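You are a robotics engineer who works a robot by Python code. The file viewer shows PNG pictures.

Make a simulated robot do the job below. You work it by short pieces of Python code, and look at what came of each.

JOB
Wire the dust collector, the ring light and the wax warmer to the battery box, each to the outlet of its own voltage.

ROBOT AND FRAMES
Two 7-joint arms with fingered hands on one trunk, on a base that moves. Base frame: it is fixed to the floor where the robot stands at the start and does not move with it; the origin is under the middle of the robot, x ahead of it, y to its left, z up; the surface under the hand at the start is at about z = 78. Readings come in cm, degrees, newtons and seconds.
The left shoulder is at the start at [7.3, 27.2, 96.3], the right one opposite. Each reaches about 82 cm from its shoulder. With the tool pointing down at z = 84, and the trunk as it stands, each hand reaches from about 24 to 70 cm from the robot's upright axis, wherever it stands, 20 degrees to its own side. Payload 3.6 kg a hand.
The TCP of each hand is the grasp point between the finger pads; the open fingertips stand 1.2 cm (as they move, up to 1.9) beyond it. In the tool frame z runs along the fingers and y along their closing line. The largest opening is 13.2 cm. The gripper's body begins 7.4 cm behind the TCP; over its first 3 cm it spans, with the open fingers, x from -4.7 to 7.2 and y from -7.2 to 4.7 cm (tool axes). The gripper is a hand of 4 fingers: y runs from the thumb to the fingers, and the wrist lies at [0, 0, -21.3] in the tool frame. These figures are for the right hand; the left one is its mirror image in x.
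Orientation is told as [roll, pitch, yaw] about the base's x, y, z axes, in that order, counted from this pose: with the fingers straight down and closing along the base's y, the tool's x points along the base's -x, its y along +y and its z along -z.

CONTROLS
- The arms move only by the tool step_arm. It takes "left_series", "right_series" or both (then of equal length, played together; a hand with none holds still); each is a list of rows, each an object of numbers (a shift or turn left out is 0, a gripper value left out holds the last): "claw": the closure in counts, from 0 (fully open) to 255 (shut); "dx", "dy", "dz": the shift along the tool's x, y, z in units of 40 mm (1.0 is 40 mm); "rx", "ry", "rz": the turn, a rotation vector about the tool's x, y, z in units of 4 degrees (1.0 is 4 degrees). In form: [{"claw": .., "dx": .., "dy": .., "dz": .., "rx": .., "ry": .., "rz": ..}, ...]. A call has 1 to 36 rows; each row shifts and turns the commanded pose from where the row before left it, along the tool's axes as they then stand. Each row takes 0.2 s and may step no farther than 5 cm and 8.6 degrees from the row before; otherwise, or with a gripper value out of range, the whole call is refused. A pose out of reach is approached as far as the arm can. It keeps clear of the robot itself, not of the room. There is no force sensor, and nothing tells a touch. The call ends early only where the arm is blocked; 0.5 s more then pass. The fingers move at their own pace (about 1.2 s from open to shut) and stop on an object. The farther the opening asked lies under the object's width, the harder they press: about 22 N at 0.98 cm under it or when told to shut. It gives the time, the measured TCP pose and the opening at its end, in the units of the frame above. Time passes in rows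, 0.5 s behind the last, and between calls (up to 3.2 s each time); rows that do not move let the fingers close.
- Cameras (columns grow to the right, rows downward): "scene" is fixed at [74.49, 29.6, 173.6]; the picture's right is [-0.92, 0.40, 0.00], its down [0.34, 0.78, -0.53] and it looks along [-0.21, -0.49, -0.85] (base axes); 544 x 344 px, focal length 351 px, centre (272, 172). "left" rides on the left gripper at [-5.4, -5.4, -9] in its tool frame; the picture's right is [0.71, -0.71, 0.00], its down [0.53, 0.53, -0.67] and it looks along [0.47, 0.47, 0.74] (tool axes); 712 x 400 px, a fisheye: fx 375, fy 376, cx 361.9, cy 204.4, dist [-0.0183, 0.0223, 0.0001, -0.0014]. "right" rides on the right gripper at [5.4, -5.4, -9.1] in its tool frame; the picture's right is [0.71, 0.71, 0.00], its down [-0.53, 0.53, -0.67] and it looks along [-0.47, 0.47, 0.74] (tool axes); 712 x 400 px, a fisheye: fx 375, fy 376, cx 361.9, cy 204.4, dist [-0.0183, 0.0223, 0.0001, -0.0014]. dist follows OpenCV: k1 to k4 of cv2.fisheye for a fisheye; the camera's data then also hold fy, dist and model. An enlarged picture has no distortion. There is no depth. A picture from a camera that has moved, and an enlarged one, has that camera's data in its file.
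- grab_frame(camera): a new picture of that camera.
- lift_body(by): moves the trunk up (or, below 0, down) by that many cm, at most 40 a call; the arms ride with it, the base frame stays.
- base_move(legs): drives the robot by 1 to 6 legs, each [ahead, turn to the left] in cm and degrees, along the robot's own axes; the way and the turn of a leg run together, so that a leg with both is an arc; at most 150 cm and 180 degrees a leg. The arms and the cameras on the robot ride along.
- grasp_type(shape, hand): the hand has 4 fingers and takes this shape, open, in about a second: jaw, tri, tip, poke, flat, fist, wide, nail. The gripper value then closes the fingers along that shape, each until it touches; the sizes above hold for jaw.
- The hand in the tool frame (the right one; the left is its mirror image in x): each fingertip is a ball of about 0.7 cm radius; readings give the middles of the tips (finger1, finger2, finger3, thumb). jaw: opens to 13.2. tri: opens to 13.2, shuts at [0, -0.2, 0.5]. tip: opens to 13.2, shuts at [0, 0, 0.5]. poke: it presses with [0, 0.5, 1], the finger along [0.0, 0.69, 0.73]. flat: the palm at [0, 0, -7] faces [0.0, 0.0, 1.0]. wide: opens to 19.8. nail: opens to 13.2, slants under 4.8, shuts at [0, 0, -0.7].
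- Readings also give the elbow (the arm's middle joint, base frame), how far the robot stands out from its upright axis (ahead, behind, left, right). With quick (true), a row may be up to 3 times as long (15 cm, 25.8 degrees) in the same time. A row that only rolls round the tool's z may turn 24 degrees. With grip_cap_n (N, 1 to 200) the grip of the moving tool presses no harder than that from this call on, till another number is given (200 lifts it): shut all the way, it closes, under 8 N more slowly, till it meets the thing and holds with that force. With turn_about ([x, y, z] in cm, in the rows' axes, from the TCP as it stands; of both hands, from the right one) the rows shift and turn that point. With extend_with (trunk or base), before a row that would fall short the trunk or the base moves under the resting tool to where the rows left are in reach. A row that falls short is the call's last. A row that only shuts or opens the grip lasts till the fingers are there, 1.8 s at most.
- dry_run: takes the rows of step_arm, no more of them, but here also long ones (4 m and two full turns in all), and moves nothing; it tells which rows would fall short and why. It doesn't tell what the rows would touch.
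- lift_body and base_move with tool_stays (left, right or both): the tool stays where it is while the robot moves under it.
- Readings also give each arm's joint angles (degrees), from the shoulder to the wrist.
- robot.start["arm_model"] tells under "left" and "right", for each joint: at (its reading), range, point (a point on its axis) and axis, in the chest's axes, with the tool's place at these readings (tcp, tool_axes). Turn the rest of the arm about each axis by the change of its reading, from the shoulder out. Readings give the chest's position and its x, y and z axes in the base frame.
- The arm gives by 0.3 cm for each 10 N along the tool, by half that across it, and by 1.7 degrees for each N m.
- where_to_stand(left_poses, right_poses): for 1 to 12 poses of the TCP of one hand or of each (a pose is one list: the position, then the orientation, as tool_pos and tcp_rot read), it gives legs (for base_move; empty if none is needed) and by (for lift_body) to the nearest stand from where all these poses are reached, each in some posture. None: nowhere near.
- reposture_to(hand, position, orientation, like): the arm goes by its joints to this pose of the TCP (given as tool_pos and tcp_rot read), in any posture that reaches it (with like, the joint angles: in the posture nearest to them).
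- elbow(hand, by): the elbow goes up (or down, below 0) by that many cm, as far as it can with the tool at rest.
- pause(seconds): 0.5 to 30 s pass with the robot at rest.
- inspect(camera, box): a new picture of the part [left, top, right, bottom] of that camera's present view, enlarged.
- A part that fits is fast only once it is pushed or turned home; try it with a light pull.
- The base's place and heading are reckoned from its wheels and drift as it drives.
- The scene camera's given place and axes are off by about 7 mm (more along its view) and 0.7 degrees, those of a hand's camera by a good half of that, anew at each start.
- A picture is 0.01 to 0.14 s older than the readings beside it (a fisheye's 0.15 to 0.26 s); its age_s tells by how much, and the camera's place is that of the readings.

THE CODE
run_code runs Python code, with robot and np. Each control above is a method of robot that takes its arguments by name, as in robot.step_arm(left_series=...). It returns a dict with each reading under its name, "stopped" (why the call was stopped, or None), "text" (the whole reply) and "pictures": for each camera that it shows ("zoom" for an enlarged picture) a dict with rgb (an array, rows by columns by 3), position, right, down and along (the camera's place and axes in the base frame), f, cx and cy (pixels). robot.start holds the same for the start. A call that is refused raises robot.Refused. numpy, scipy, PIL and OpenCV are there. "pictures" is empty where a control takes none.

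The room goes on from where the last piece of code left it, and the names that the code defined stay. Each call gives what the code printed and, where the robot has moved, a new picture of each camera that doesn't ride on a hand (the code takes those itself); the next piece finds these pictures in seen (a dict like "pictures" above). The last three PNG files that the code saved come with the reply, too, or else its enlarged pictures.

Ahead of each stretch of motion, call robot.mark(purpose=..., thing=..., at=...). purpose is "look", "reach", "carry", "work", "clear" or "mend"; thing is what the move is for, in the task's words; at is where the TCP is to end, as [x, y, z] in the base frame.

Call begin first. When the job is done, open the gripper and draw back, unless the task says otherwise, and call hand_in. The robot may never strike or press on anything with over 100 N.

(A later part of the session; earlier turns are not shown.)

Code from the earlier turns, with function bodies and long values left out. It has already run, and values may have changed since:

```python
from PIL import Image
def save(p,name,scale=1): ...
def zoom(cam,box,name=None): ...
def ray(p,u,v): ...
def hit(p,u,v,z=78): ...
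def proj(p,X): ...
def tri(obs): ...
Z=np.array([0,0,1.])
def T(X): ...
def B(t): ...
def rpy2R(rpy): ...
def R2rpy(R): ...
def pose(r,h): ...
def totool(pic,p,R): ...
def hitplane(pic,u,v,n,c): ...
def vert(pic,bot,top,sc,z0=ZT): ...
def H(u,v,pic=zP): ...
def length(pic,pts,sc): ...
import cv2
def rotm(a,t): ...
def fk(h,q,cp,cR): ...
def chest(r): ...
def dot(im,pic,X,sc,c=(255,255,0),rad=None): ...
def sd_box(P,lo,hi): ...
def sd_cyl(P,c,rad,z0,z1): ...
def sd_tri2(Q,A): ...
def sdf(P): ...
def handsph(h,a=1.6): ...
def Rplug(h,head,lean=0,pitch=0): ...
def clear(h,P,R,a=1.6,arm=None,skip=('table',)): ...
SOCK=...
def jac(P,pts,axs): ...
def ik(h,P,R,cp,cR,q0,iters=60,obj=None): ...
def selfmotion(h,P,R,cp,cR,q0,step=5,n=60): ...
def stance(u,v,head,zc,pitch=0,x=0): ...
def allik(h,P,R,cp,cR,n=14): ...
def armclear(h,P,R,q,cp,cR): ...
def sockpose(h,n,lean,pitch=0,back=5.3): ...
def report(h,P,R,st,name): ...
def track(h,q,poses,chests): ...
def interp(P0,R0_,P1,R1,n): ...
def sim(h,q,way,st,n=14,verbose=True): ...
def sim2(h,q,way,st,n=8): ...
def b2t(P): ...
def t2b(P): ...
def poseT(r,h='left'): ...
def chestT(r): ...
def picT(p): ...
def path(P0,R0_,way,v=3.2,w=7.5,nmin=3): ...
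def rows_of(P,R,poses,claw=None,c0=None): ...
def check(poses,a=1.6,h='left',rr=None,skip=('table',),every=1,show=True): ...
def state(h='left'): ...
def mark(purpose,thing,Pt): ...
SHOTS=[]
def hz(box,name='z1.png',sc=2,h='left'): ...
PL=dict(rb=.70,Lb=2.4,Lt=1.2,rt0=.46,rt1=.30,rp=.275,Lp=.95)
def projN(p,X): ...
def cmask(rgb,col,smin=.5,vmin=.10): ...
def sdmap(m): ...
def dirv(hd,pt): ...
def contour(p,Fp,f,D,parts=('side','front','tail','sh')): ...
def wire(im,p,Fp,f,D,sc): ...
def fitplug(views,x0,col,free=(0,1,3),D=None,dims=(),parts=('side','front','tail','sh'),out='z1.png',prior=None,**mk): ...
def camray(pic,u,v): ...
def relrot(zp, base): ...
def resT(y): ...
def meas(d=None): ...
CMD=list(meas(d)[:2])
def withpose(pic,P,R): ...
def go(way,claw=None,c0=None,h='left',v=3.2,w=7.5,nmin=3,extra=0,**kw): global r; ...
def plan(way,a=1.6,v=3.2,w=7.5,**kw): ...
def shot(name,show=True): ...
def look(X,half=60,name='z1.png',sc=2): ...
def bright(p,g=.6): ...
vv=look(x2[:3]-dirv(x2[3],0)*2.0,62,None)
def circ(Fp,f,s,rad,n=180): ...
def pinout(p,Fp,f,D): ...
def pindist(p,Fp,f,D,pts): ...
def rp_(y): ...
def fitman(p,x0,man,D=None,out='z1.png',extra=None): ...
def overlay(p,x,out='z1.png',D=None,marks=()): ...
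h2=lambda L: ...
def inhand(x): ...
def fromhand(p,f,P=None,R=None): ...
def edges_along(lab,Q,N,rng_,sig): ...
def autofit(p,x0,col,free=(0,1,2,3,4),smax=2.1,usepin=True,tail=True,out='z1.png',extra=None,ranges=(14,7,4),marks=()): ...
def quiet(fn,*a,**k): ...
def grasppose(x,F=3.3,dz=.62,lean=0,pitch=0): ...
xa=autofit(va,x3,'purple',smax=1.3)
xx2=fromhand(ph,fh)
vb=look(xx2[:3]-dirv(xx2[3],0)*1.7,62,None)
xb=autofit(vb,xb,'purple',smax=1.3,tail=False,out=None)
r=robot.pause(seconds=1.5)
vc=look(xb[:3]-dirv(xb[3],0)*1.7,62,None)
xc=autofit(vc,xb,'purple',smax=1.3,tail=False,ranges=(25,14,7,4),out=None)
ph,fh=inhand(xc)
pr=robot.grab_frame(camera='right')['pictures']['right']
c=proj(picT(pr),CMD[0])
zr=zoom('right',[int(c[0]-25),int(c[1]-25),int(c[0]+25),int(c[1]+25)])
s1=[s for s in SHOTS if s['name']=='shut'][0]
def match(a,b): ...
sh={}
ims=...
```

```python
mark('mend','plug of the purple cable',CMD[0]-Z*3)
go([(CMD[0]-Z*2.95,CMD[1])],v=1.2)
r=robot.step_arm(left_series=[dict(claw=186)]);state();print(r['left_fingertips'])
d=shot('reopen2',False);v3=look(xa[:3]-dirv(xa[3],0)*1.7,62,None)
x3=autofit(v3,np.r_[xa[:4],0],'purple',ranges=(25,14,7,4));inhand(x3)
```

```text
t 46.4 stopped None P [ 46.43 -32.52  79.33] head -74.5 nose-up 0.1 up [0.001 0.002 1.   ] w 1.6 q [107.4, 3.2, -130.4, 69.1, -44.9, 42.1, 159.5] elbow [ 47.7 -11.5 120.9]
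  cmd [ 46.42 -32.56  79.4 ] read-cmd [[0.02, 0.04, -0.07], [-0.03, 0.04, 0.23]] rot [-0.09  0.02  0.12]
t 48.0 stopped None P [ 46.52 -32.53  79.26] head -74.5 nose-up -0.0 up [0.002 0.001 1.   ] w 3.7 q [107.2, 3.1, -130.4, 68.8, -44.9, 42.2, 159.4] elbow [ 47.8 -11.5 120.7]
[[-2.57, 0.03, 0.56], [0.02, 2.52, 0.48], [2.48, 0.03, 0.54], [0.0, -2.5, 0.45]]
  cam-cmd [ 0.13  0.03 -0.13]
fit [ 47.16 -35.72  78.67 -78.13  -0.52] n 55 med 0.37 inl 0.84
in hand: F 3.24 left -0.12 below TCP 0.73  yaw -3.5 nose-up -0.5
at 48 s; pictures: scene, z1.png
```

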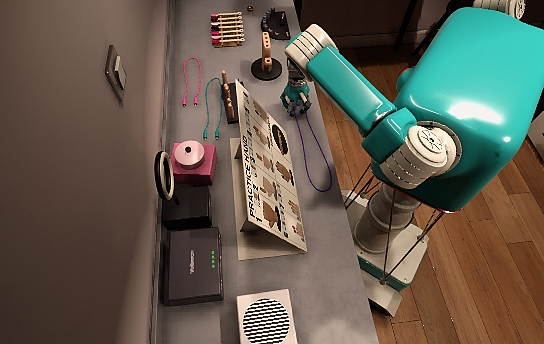

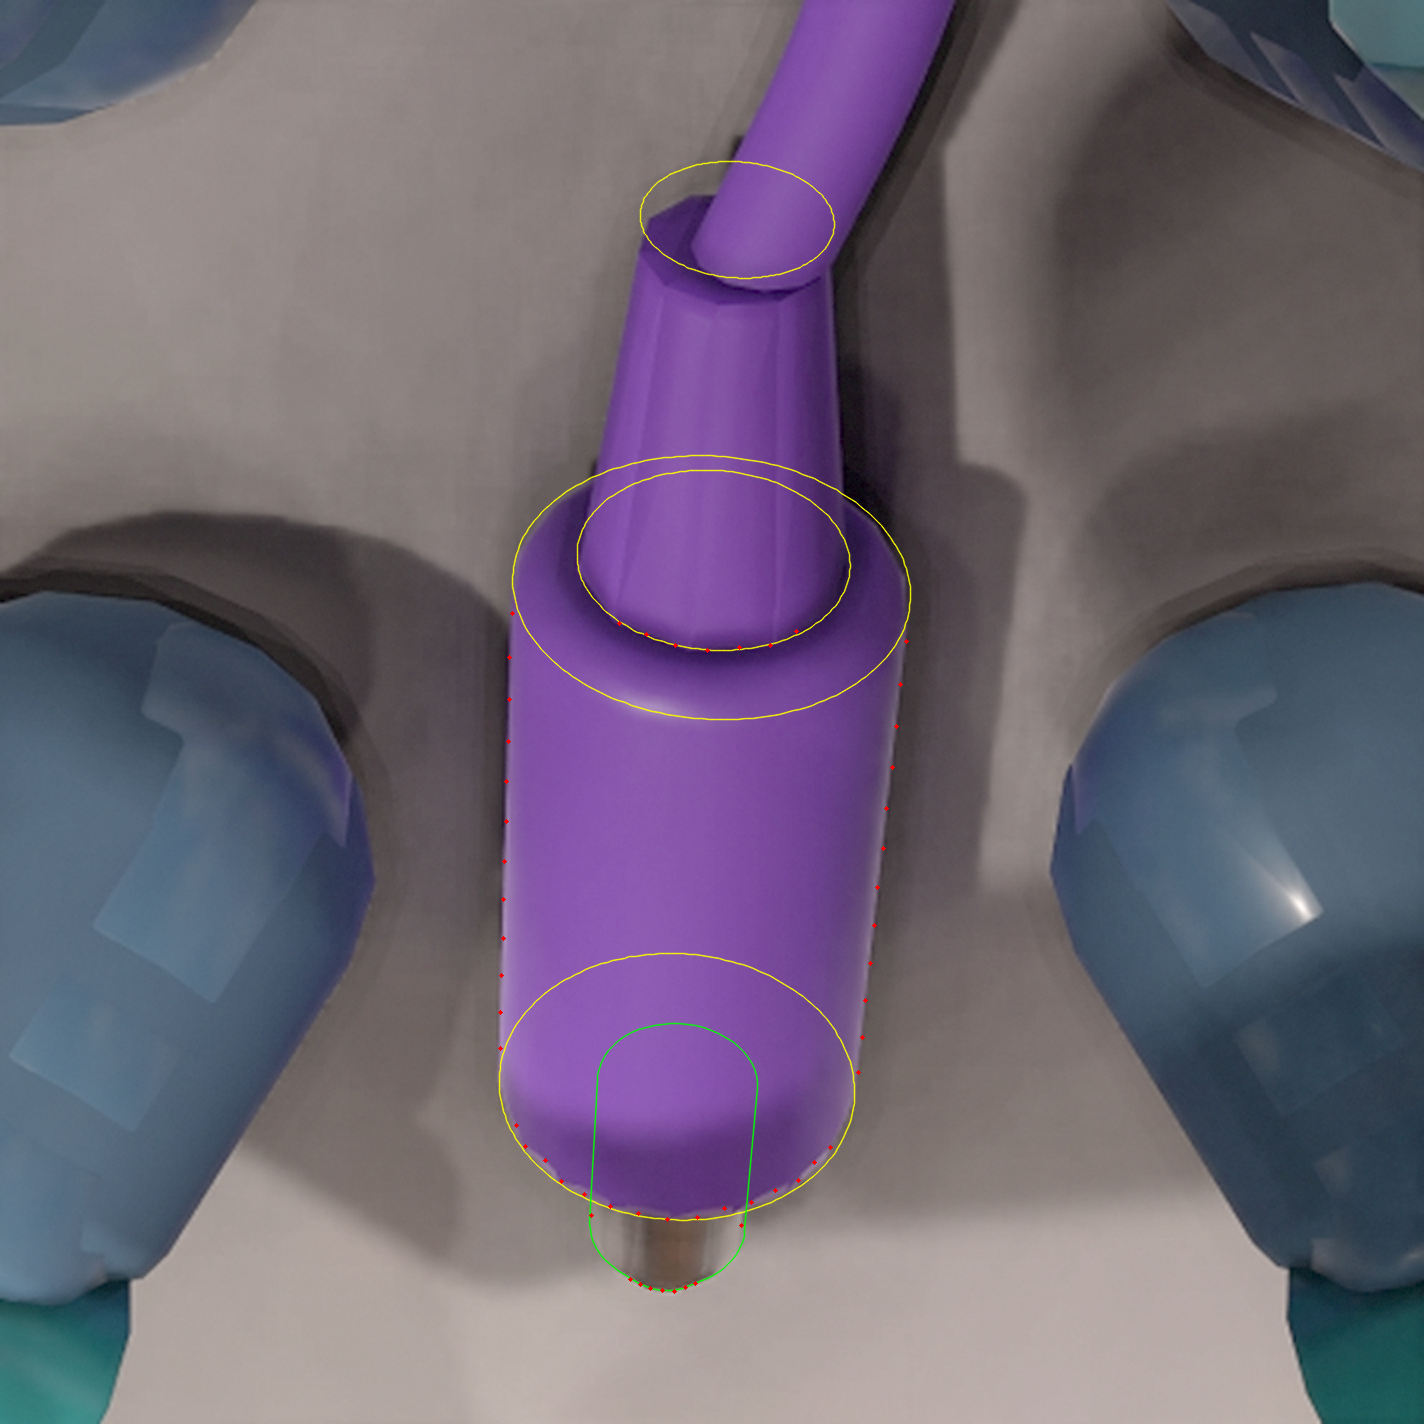

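```python
PL['Lt']=1.18
x3[2]=78.7
Pg,Rg=grasppose(x3,F=3.3,dz=.25,pitch=-2);print(Pg)
mark('reach','plug of the purple cable',Pg)
go([(Pg,Rg)],v=1);print(r['left_fingertips'])
d=shot('down2',False);v4=look(x3[:3]-dirv(x3[3],0)*1.7,62,None)
x4=autofit(v4,x3,'purple',ranges=(25,14,7,4));inhand(x4)
```

```text
[ 46.47637829 -32.47063853  78.90362808]
t 49.1 stopped None P [ 46.25 -32.6   79.26] head -77.5 nose-up 1.6 up [-0.005  0.028  1.   ] w 3.72 q [107.7, 3.7, -130.7, 70.9, -46.5, 39.4, 158.2] elbow [ 47.8 -11.6 121. ]
  cmd [ 46.48 -32.47  78.9 ] read-cmd [[-0.23, -0.13, 0.36], [-0.13, -0.18, 0.65]] rot [0.27 0.1  0.63]
[[-2.41, -0.01, 0.52], [0.02, 2.52, 0.48], [2.48, 0.03, 0.54], [-0.06, -2.38, 0.53]]
  cam-cmd [ 0.03 -0.09  0.44]
fit [ 47.25 -35.84  78.2  -78.7   -3.83] n 40 med 0.28 inl 0.95
in hand: F 3.43 left 0.06 below TCP 0.82  yaw -0.6 nose-up -5.8
at 49 s; pictures: scene, z1.png
```

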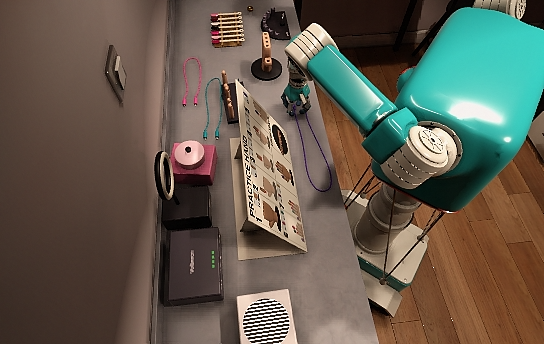

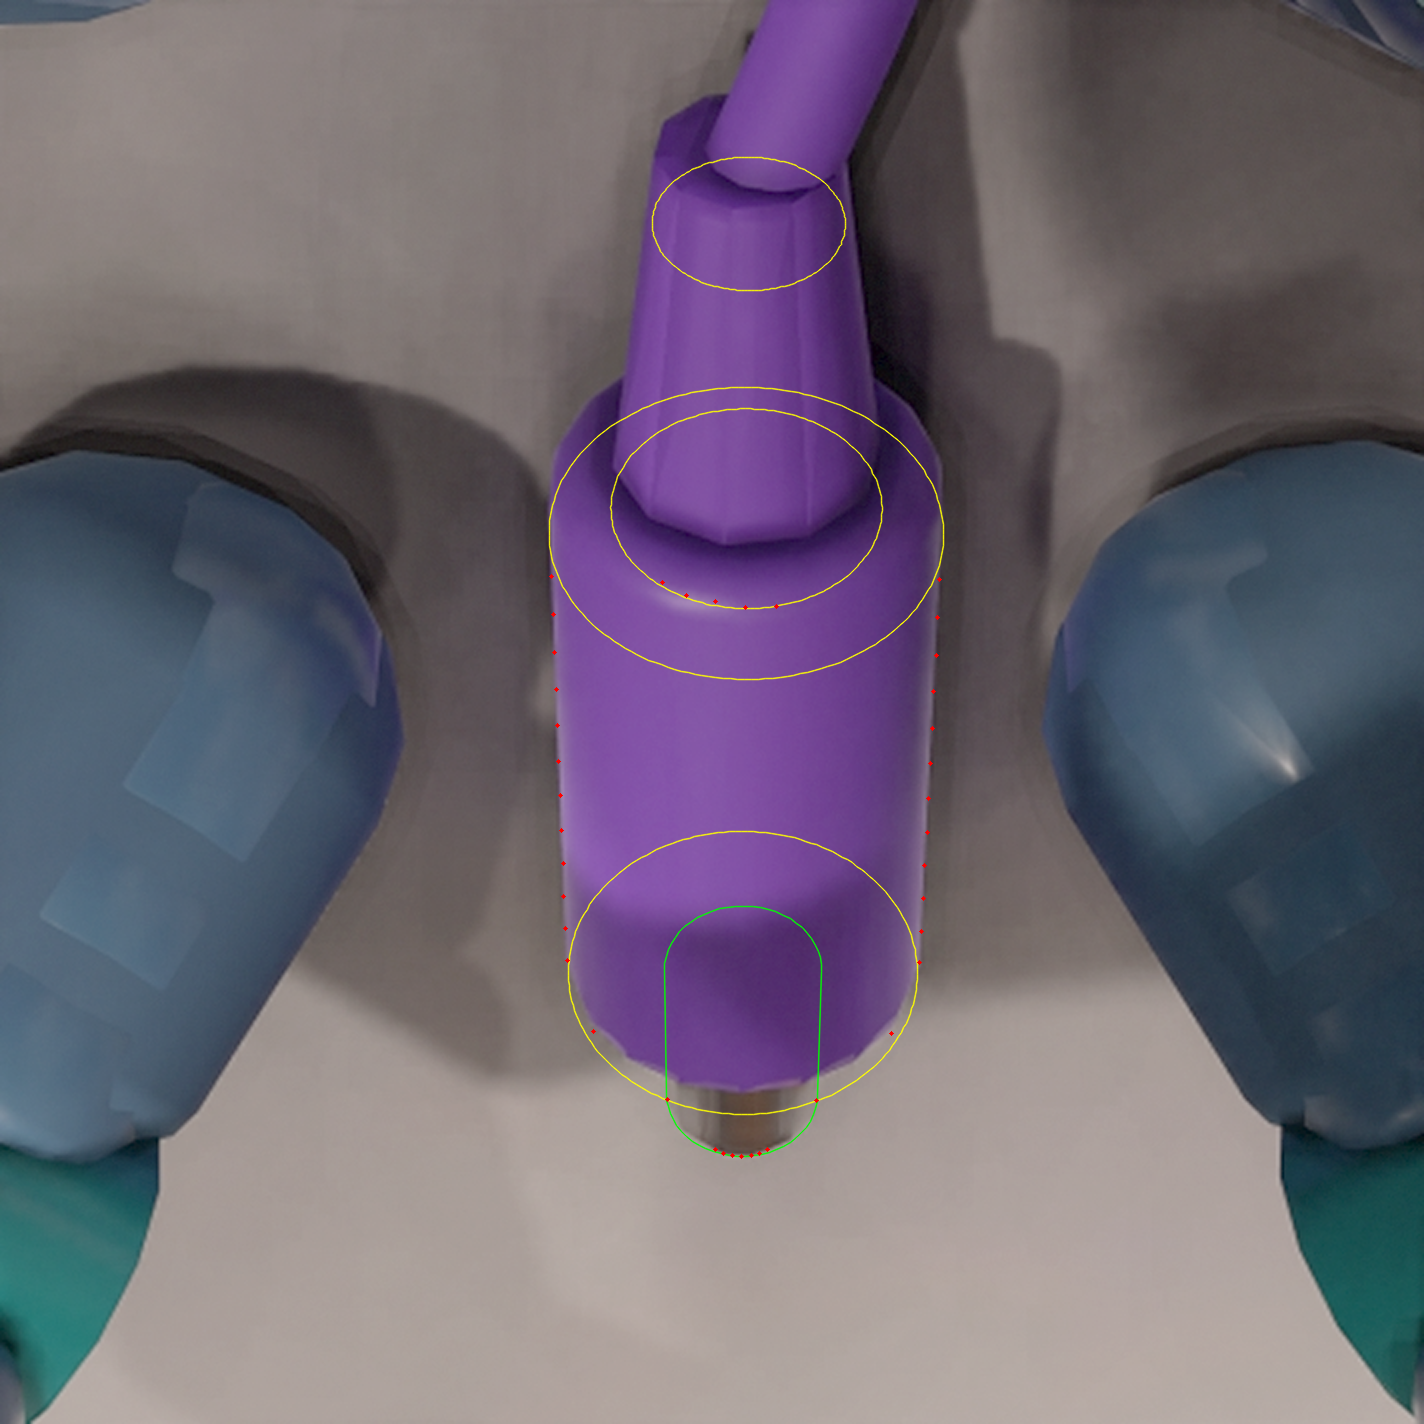

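```python
r=robot.step_arm(left_series=[dict(dz=-.04,claw=200),dict(claw=212),dict(claw=224),dict(claw=224)],grip_cap_n=12);CMD[0]=CMD[0]-CMD[1][:,2]*.16;state();print(r['left_fingertips'])
d=shot('shut3',False);va=look(x3[:3]-dirv(x3[3],0)*1.7,62,None)
xa=autofit(va,x3-[0,0,.1,0,0],'purple',smax=1.3,ranges=(25,14,7,4),out='z2.png');ph,fh=inhand(xa)
mark('carry','plug of the purple cable',SOCK['dust'][0]-[5,0,0])
go([(CMD[0]+Z*3.2,CMD[1])],v=.9);print(r['left_fingertips'])
d=shot('lifted3',False);xx2=fromhand(ph,fh);vb=look(xx2[:3]-dirv(xx2[3],0)*1.7,62,None)
xb=autofit(vb,xx2,'purple',smax=1.3,ranges=(25,14,7,4),tail=False);ph,fh=inhand(xb)
```

```text
t 50.6 stopped None P [ 46.54 -32.53  79.15] head -78.0 nose-up 2.1 up [-0.005  0.037  0.999] w 2.34 q [107.7, 3.9, -130.8, 71.5, -46.9, 38.6, 158.0] elbow [ 47.9 -11.5 121.3]
[[-0.85, 0.01, -0.03], [0.05, 1.42, 0.18], [1.32, 0.06, 0.15], [-0.03, -0.87, -0.06]]
  cam-cmd [ 0.13 -0.09  0.12]
fit [ 47.11 -35.56  78.6  -78.51   1.99] n 45 med 0.47 inl 0.84
in hand: F 3.15 left -0.01 below TCP 0.58  yaw -0.4 nose-up -0.0
t 52.3 stopped None P [ 46.45 -32.5   82.21] head -78.0 nose-up 1.9 up [-0.006  0.033  0.999] w 1.68 q [111.7, 6.3, -129.3, 74.9, -45.7, 40.1, 158.1] elbow [ 48.  -10.7 123.4]
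  cmd [ 46.48 -32.47  82.26] read-cmd [[-0.03, -0.03, -0.05], [-0.1, 0.06, 0.17]] rot [-0.01  0.12  0.12]
[[-1.53, 0.0, 0.61], [-0.02, 1.6, 0.63], [1.55, -0.03, 0.56], [0.07, -1.55, 0.55]]
  cam-cmd [-0.01 -0.17  0.09]
fit [ 47.13 -35.79  81.43 -79.79   7.54] n 45 med 0.34 inl 0.87
in hand: F 3.35 left -0.04 below TCP 0.95  yaw -1.7 nose-up 5.5
at 52 s; pictures: scene, z2.png, z1.png
```

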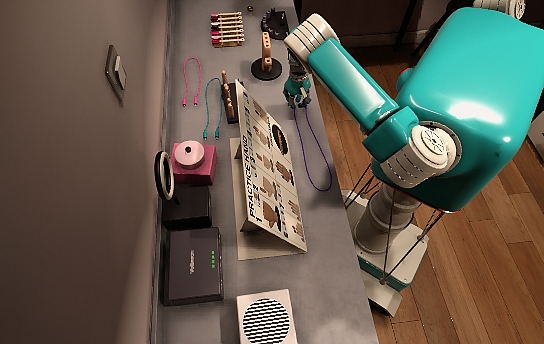

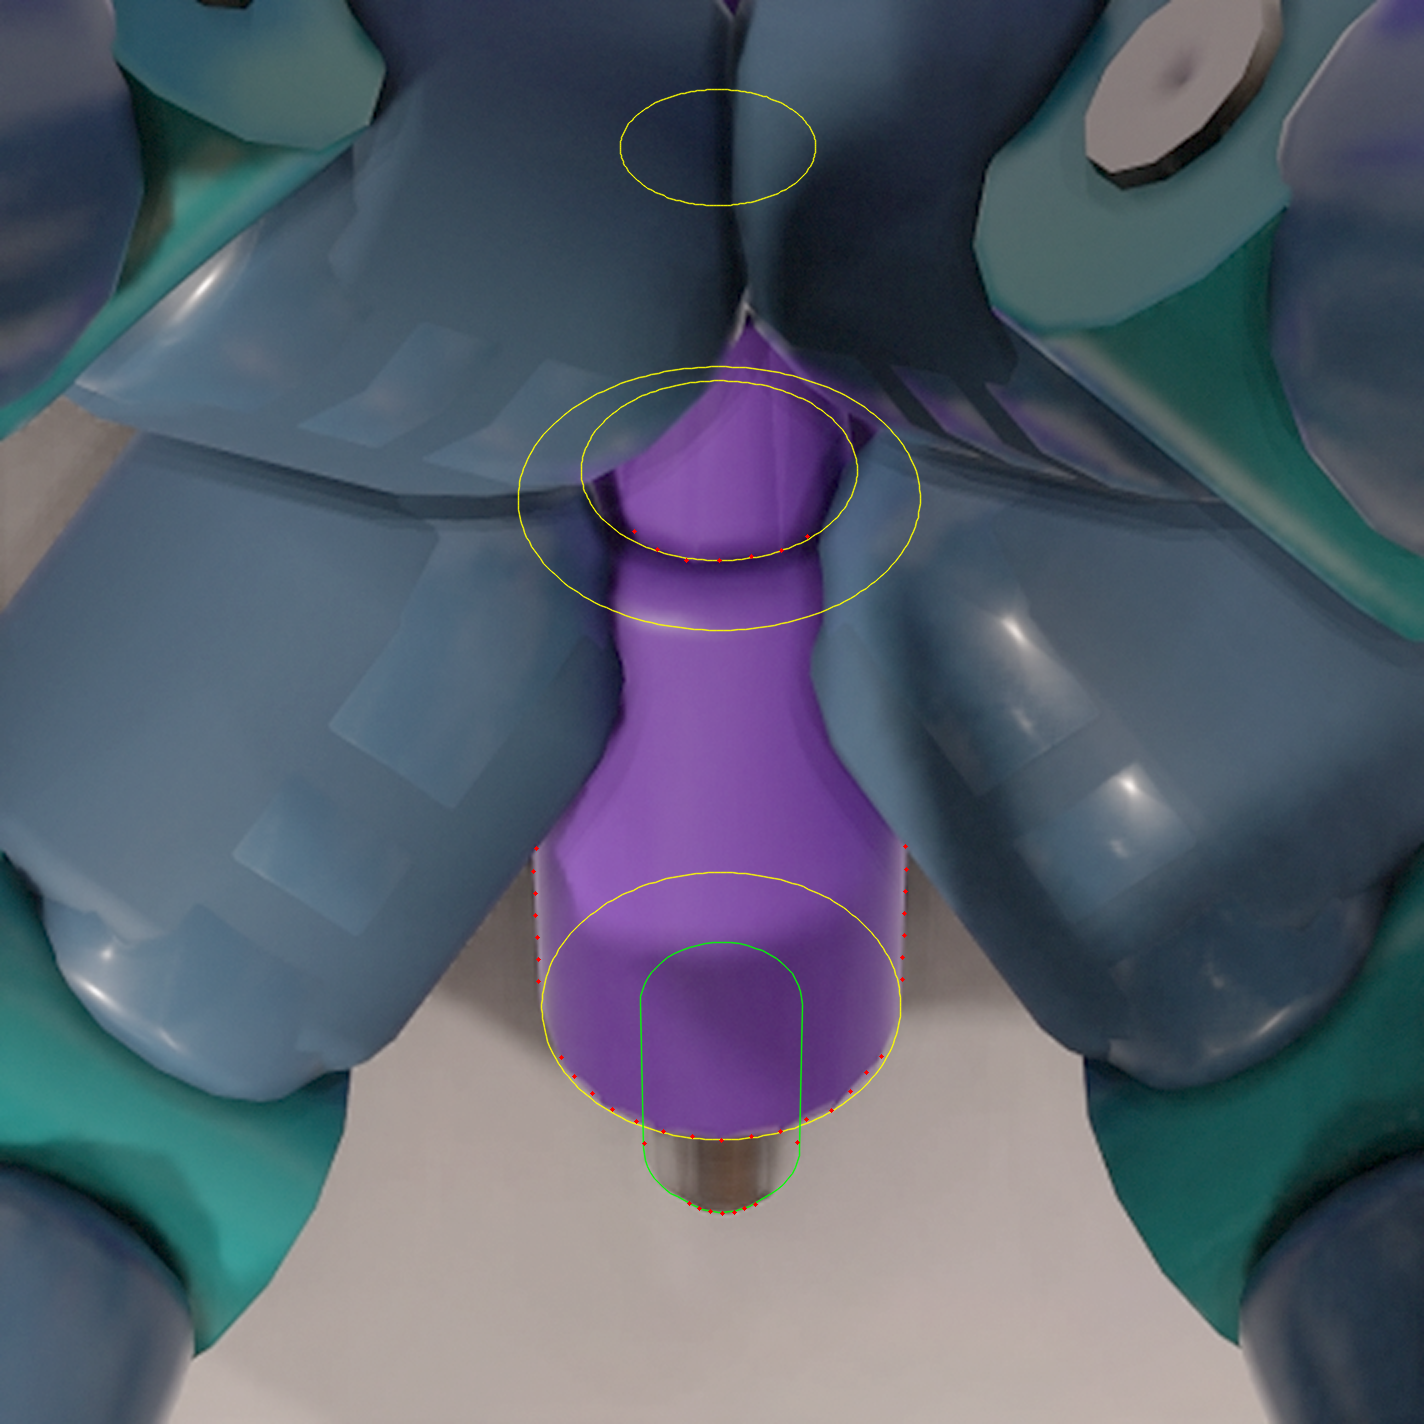

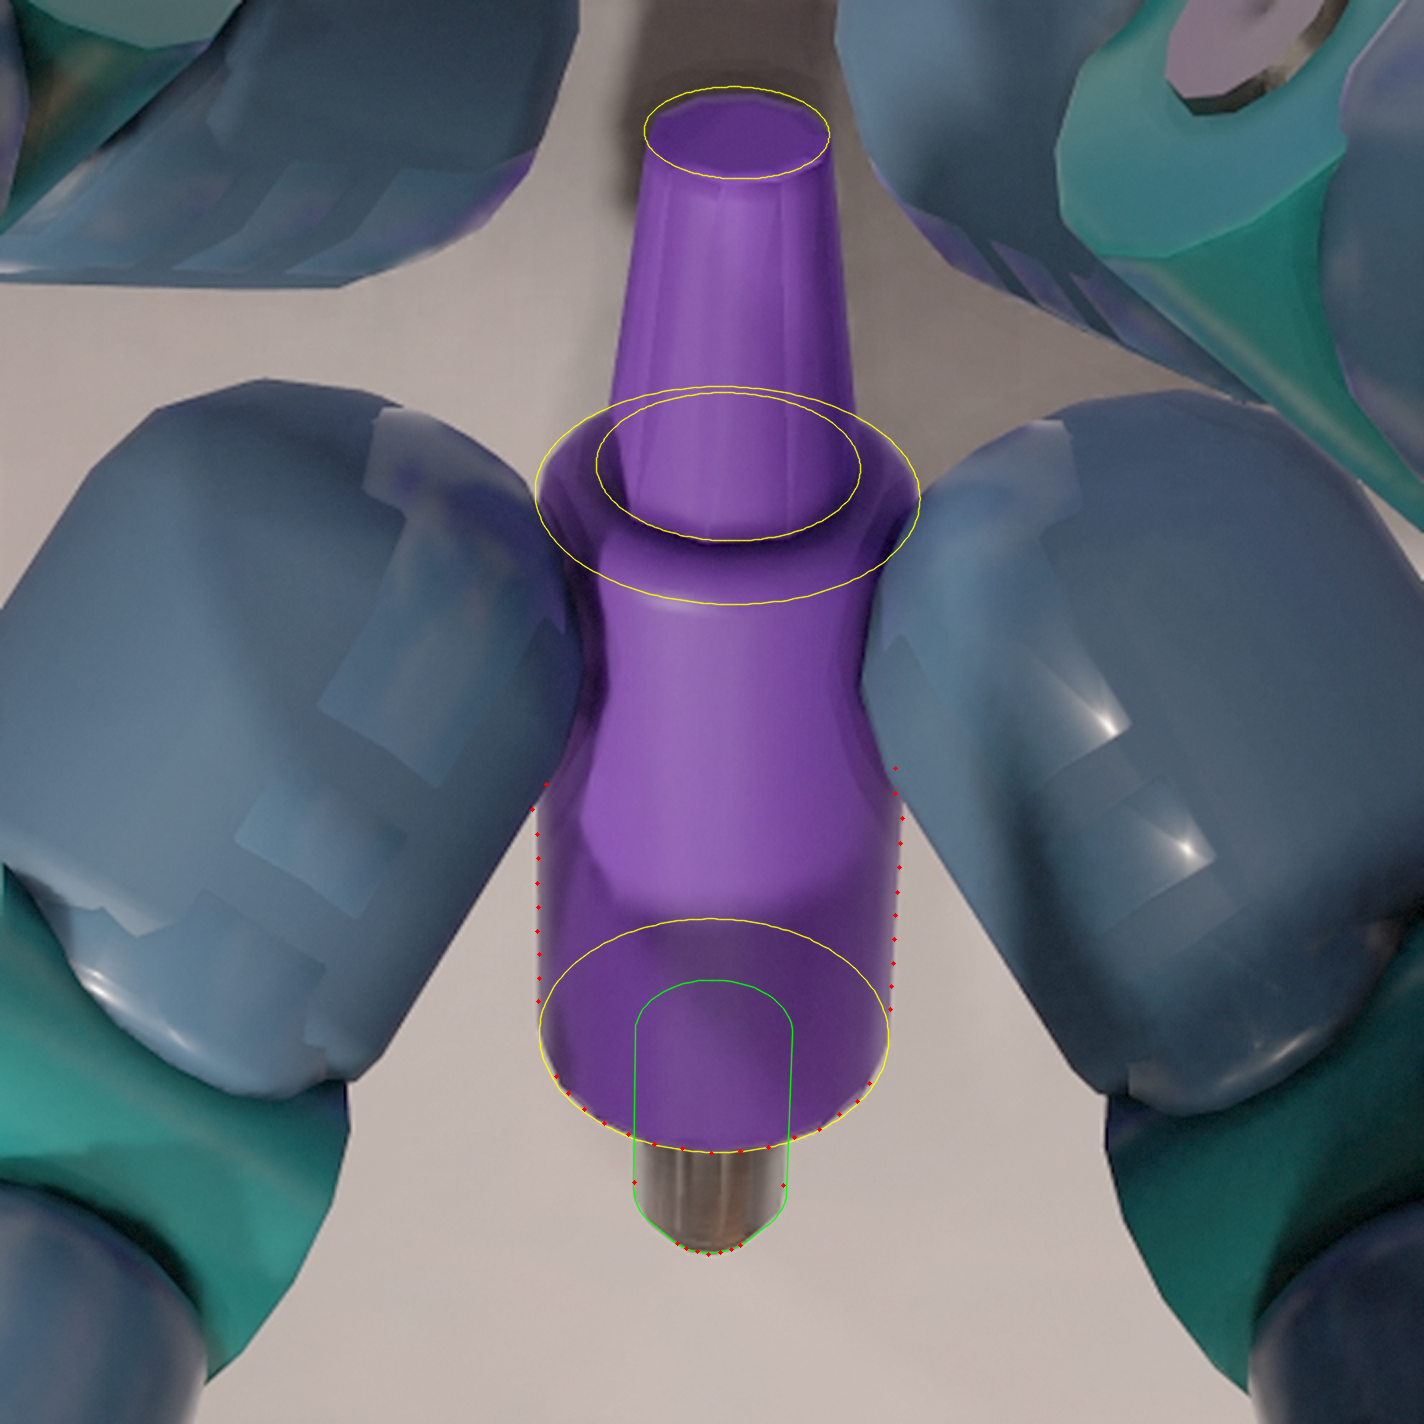

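```python
save(d['pic'],'l.png',2)
save(zoom('scene',[272,72,342,200]),'z2.png',2)
zr=zoom('right',[int(c[0]-25),int(c[1]-25),int(c[0]+45),int(c[1]+25)]);save(zr,'z3.png',1.5)
```

```text
at 52 s; pictures: l.png, z2.png, z3.png
```

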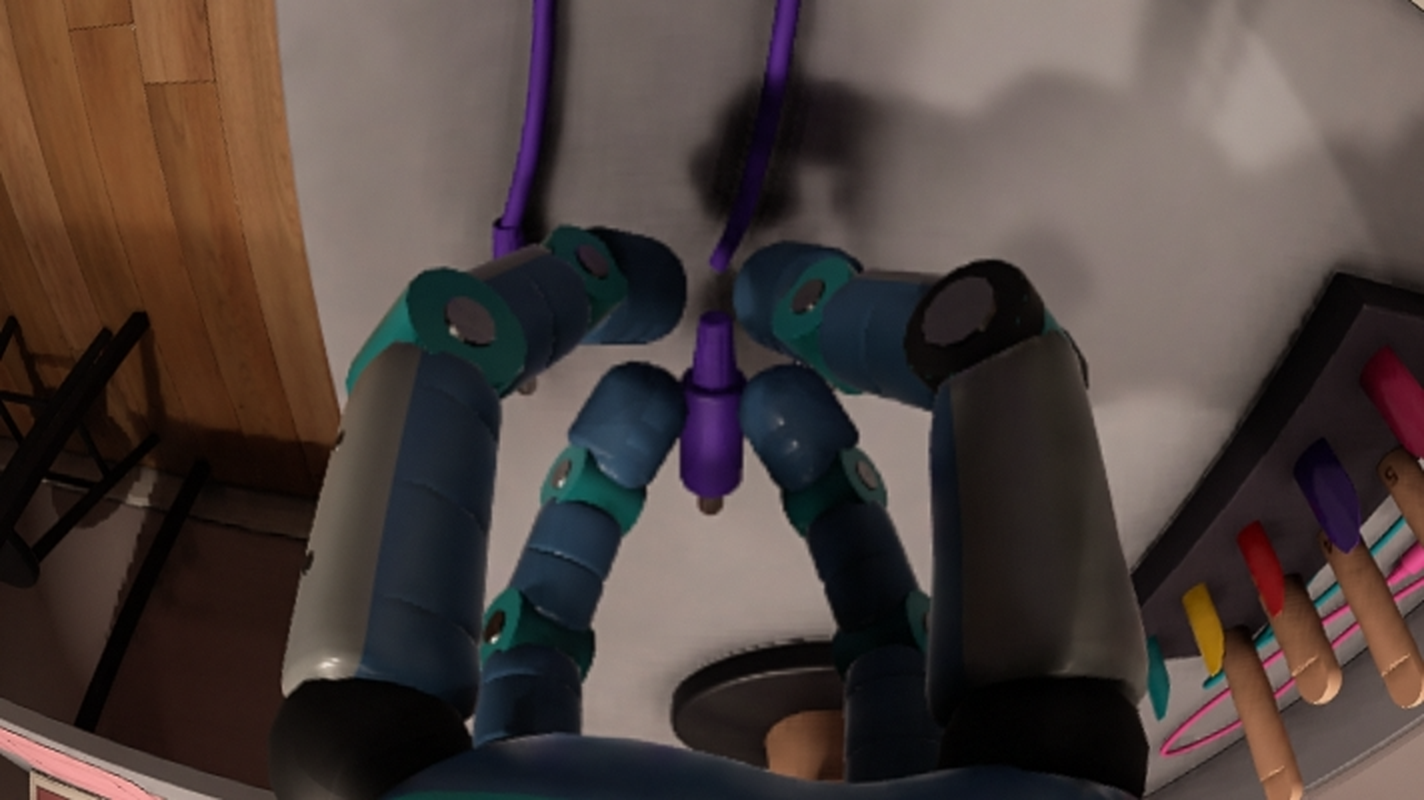

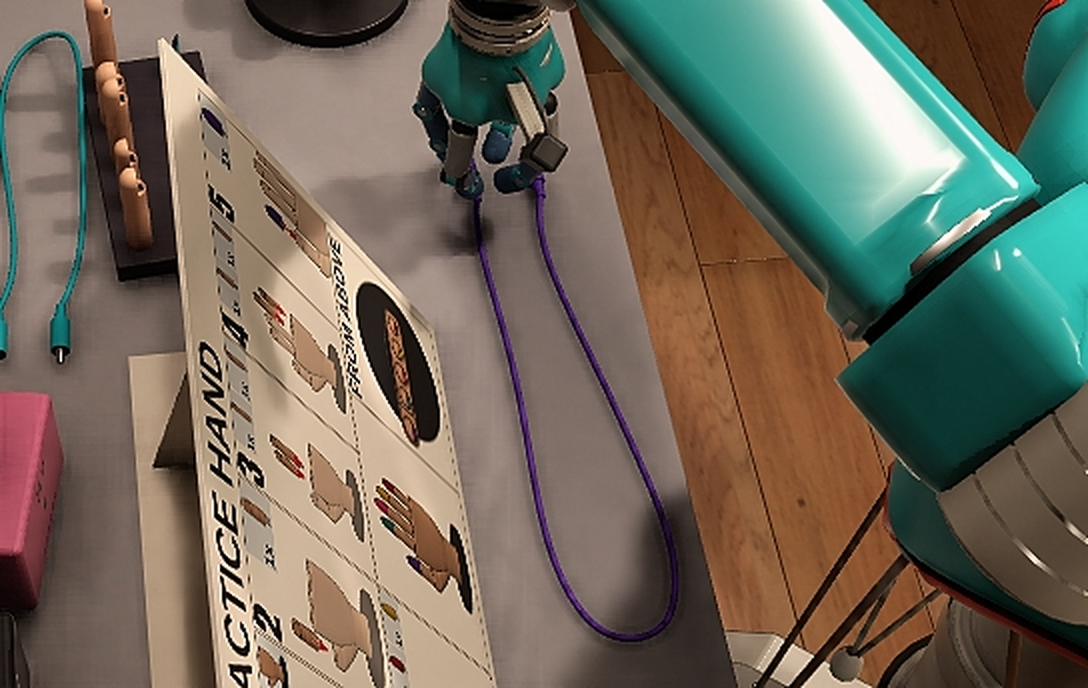

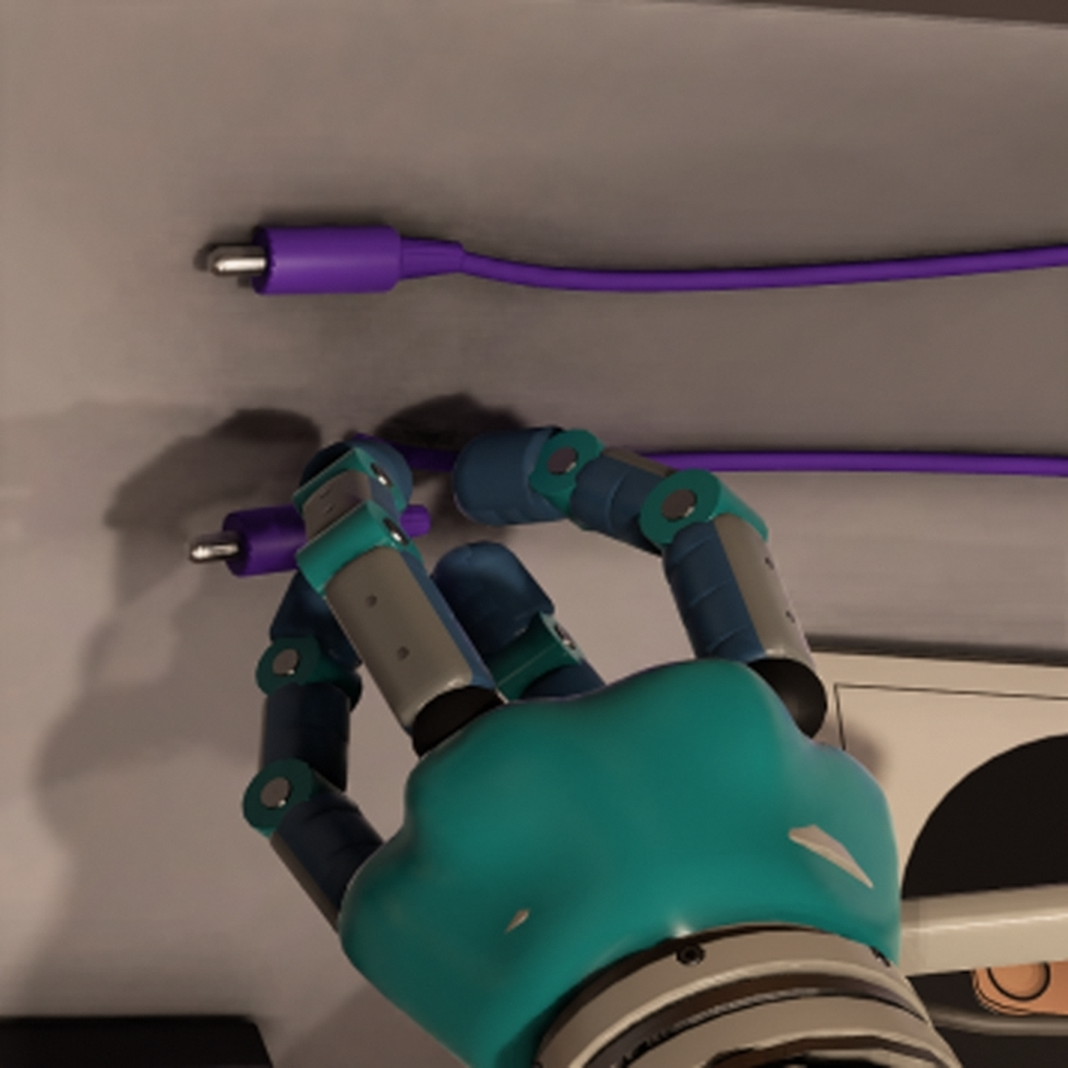

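```python
r=robot.pause(seconds=1);state();print(r['text'])
d=shot('check');vb=look(xb[:3]-dirv(xb[3],0)*4,80,'z1.png')
```

```text
t 53.3 stopped None P [ 46.46 -32.5   82.18] head -78.0 nose-up 1.9 up [-0.006  0.033  0.999] w 1.67 q [111.7, 6.3, -129.4, 74.9, -45.7, 40.1, 158.1] elbow [ 48.  -10.7 123.4]
clock: 53.3
left_tool_pos: [34.77, -44.78, 82.18]
left_tcp_rot: [1.4, 1.3, 129.8]
left_grip_width: 1.67
left_shape: jaw
left_fingertips: [[-1.53, 0.0, 0.61], [0.0, 1.5, 0.52], [1.45, 0.02, 0.66], [0.07, -1.55, 0.55]]
left_joint angles: [111.7, 6.3, -129.4, 74.9, -45.7, 40.1, 158.1]
left_elbow: [42.7, -24.42, 123.38]
right_tool_pos: [-8.01, -67.26, 130.89]
right_tcp_rot: [0.1, 0.2, -55.4]
right_grip_width: 13.17
right_shape: nail
right_fingertips: [[9.63, 0.02, -0.89], [0.01, 7.24, 0.43], [-9.64, -0.03, -0.93], [-0.02, -7.23, 0.47]]
right_joint angles: [149.0, 80.1, -127.0, 64.2, -56.6, 114.5, 94.8]
right_elbow: [-22.29, -46.01, 138.88]
trunk travel left (down, up): [-42.9, 24.6]
robot x, y, heading: [10.0, -6.56, -55.4]
stands out: [50.6, 26.0, 35.3, 57.2]
chest position: [10.15, -7.17, 115.19]
chest axes: [[0.568, -0.8226, -0.0281], [0.8229, 0.5682, 0.0001], [0.0159, -0.0232, 0.9996]]
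  cam-cmd [ 0.   -0.17  0.06]
at 53 s; pictures: scene, l.png, z1.png
```

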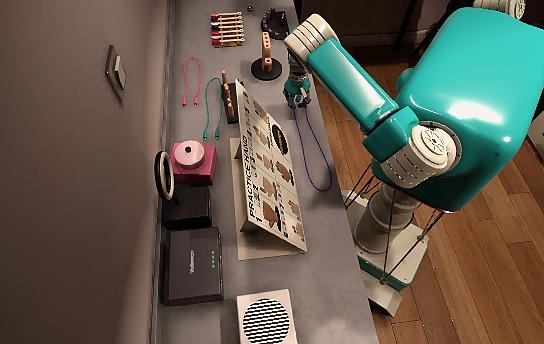

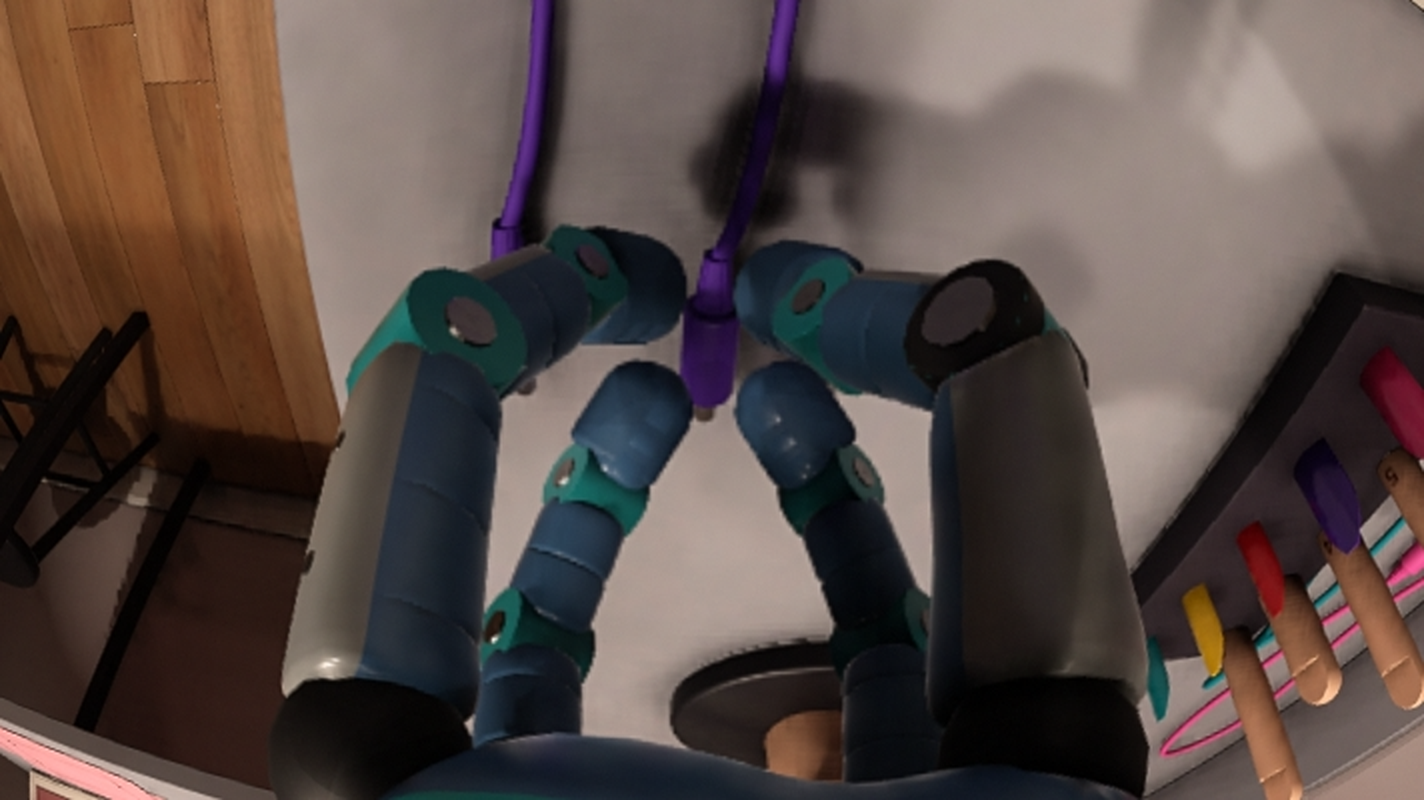

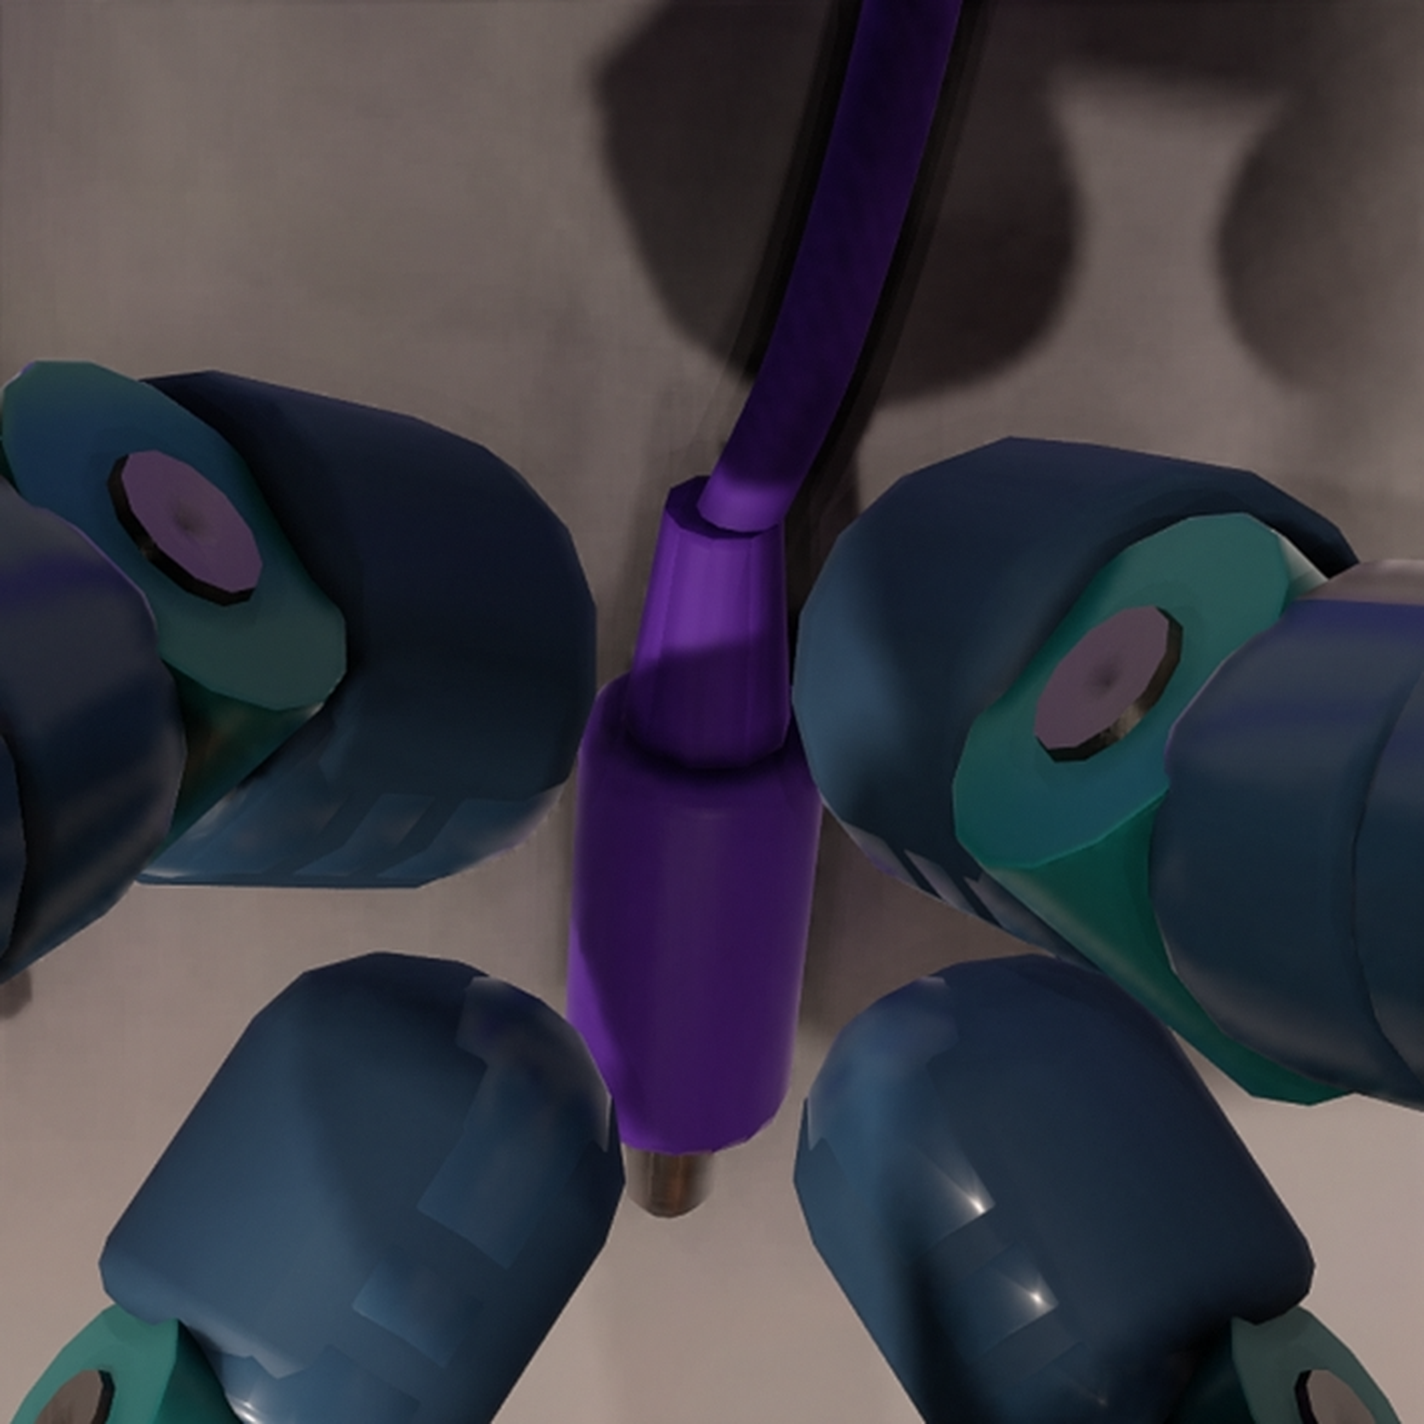

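```python
def onplane(p,u,v,z_,hd): return np.r_[hit(p,u/2,v/2,z_),hd,0]
x3=autofit(vb,onplane(vb,680,1085,78.7,-81),'purple',free=(0,1,3),smax=1.6,tail=True,ranges=(25,14,7,4),out='z2.png')
Pg,Rg=grasppose(x3,F=3.25,dz=.3,pitch=-1);print(Pg)
mark('mend','plug of the purple cable',Pg)
go([(Pg+Z*1.6,Rg),(Pg,Rg)],v=1.1,claw=188,c0=188);print(r['left_fingertips'])
r=robot.step_arm(left_series=[dict(claw=255)],grip_cap_n=7);state();print(r['left_fingertips'])
d=shot('shut4',False);va=look(x3[:3]-dirv(x3[3],0)*1.7,62,None)
xa=autofit(va,x3-[0,0,.1,0,0],'purple',smax=1.3,ranges=(25,14,7,4),out='z1.png');ph,fh=inhand(xa)
```

```text
fit [ 47.06 -36.    78.7  -82.8    0.  ] n 50 med 0.45 inl 0.88
[ 46.64810292 -32.77118118  78.97688667]
t 54.7 stopped None P [ 46.68 -32.79  79.33] head -82.4 nose-up 1.1 up [-0.003  0.02   1.   ] w 3.5 q [106.5, 3.8, -129.5, 68.9, -47.1, 41.7, 152.4] elbow [ 48.2 -11.4 120.5]
  cmd [ 46.65 -32.77  78.98] read-cmd [[0.04, -0.02, 0.35], [0.01, 0.03, 0.51]] rot [-0.12 -0.02  0.34]
[[-2.33, 0.03, 0.51], [0.01, 2.4, 0.5], [2.44, 0.0, 0.6], [-0.09, -2.45, 0.54]]
t 55.4 stopped None P [ 46.87 -33.01  79.2 ] head -82.4 nose-up 1.1 up [-0.006  0.018  1.   ] w 2.29 q [106.6, 3.7, -129.6, 68.8, -47.1, 41.6, 152.5] elbow [ 48.1 -11.3 120.5]
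[[-1.84, -0.01, 0.47], [-0.02, 1.71, 0.51], [1.71, 0.04, 0.59], [0.03, -1.82, 0.53]]
  cam-cmd [ 0.24 -0.23  0.44]
fit [ 46.98 -35.39  78.   -82.21 -20.42] n 28 med 0.54 inl 0.61
in hand: F 2.63 left 0.00 below TCP 1.02  yaw 0.6 nose-up -21.4
at 56 s; pictures: scene, z2.png, z1.png
```

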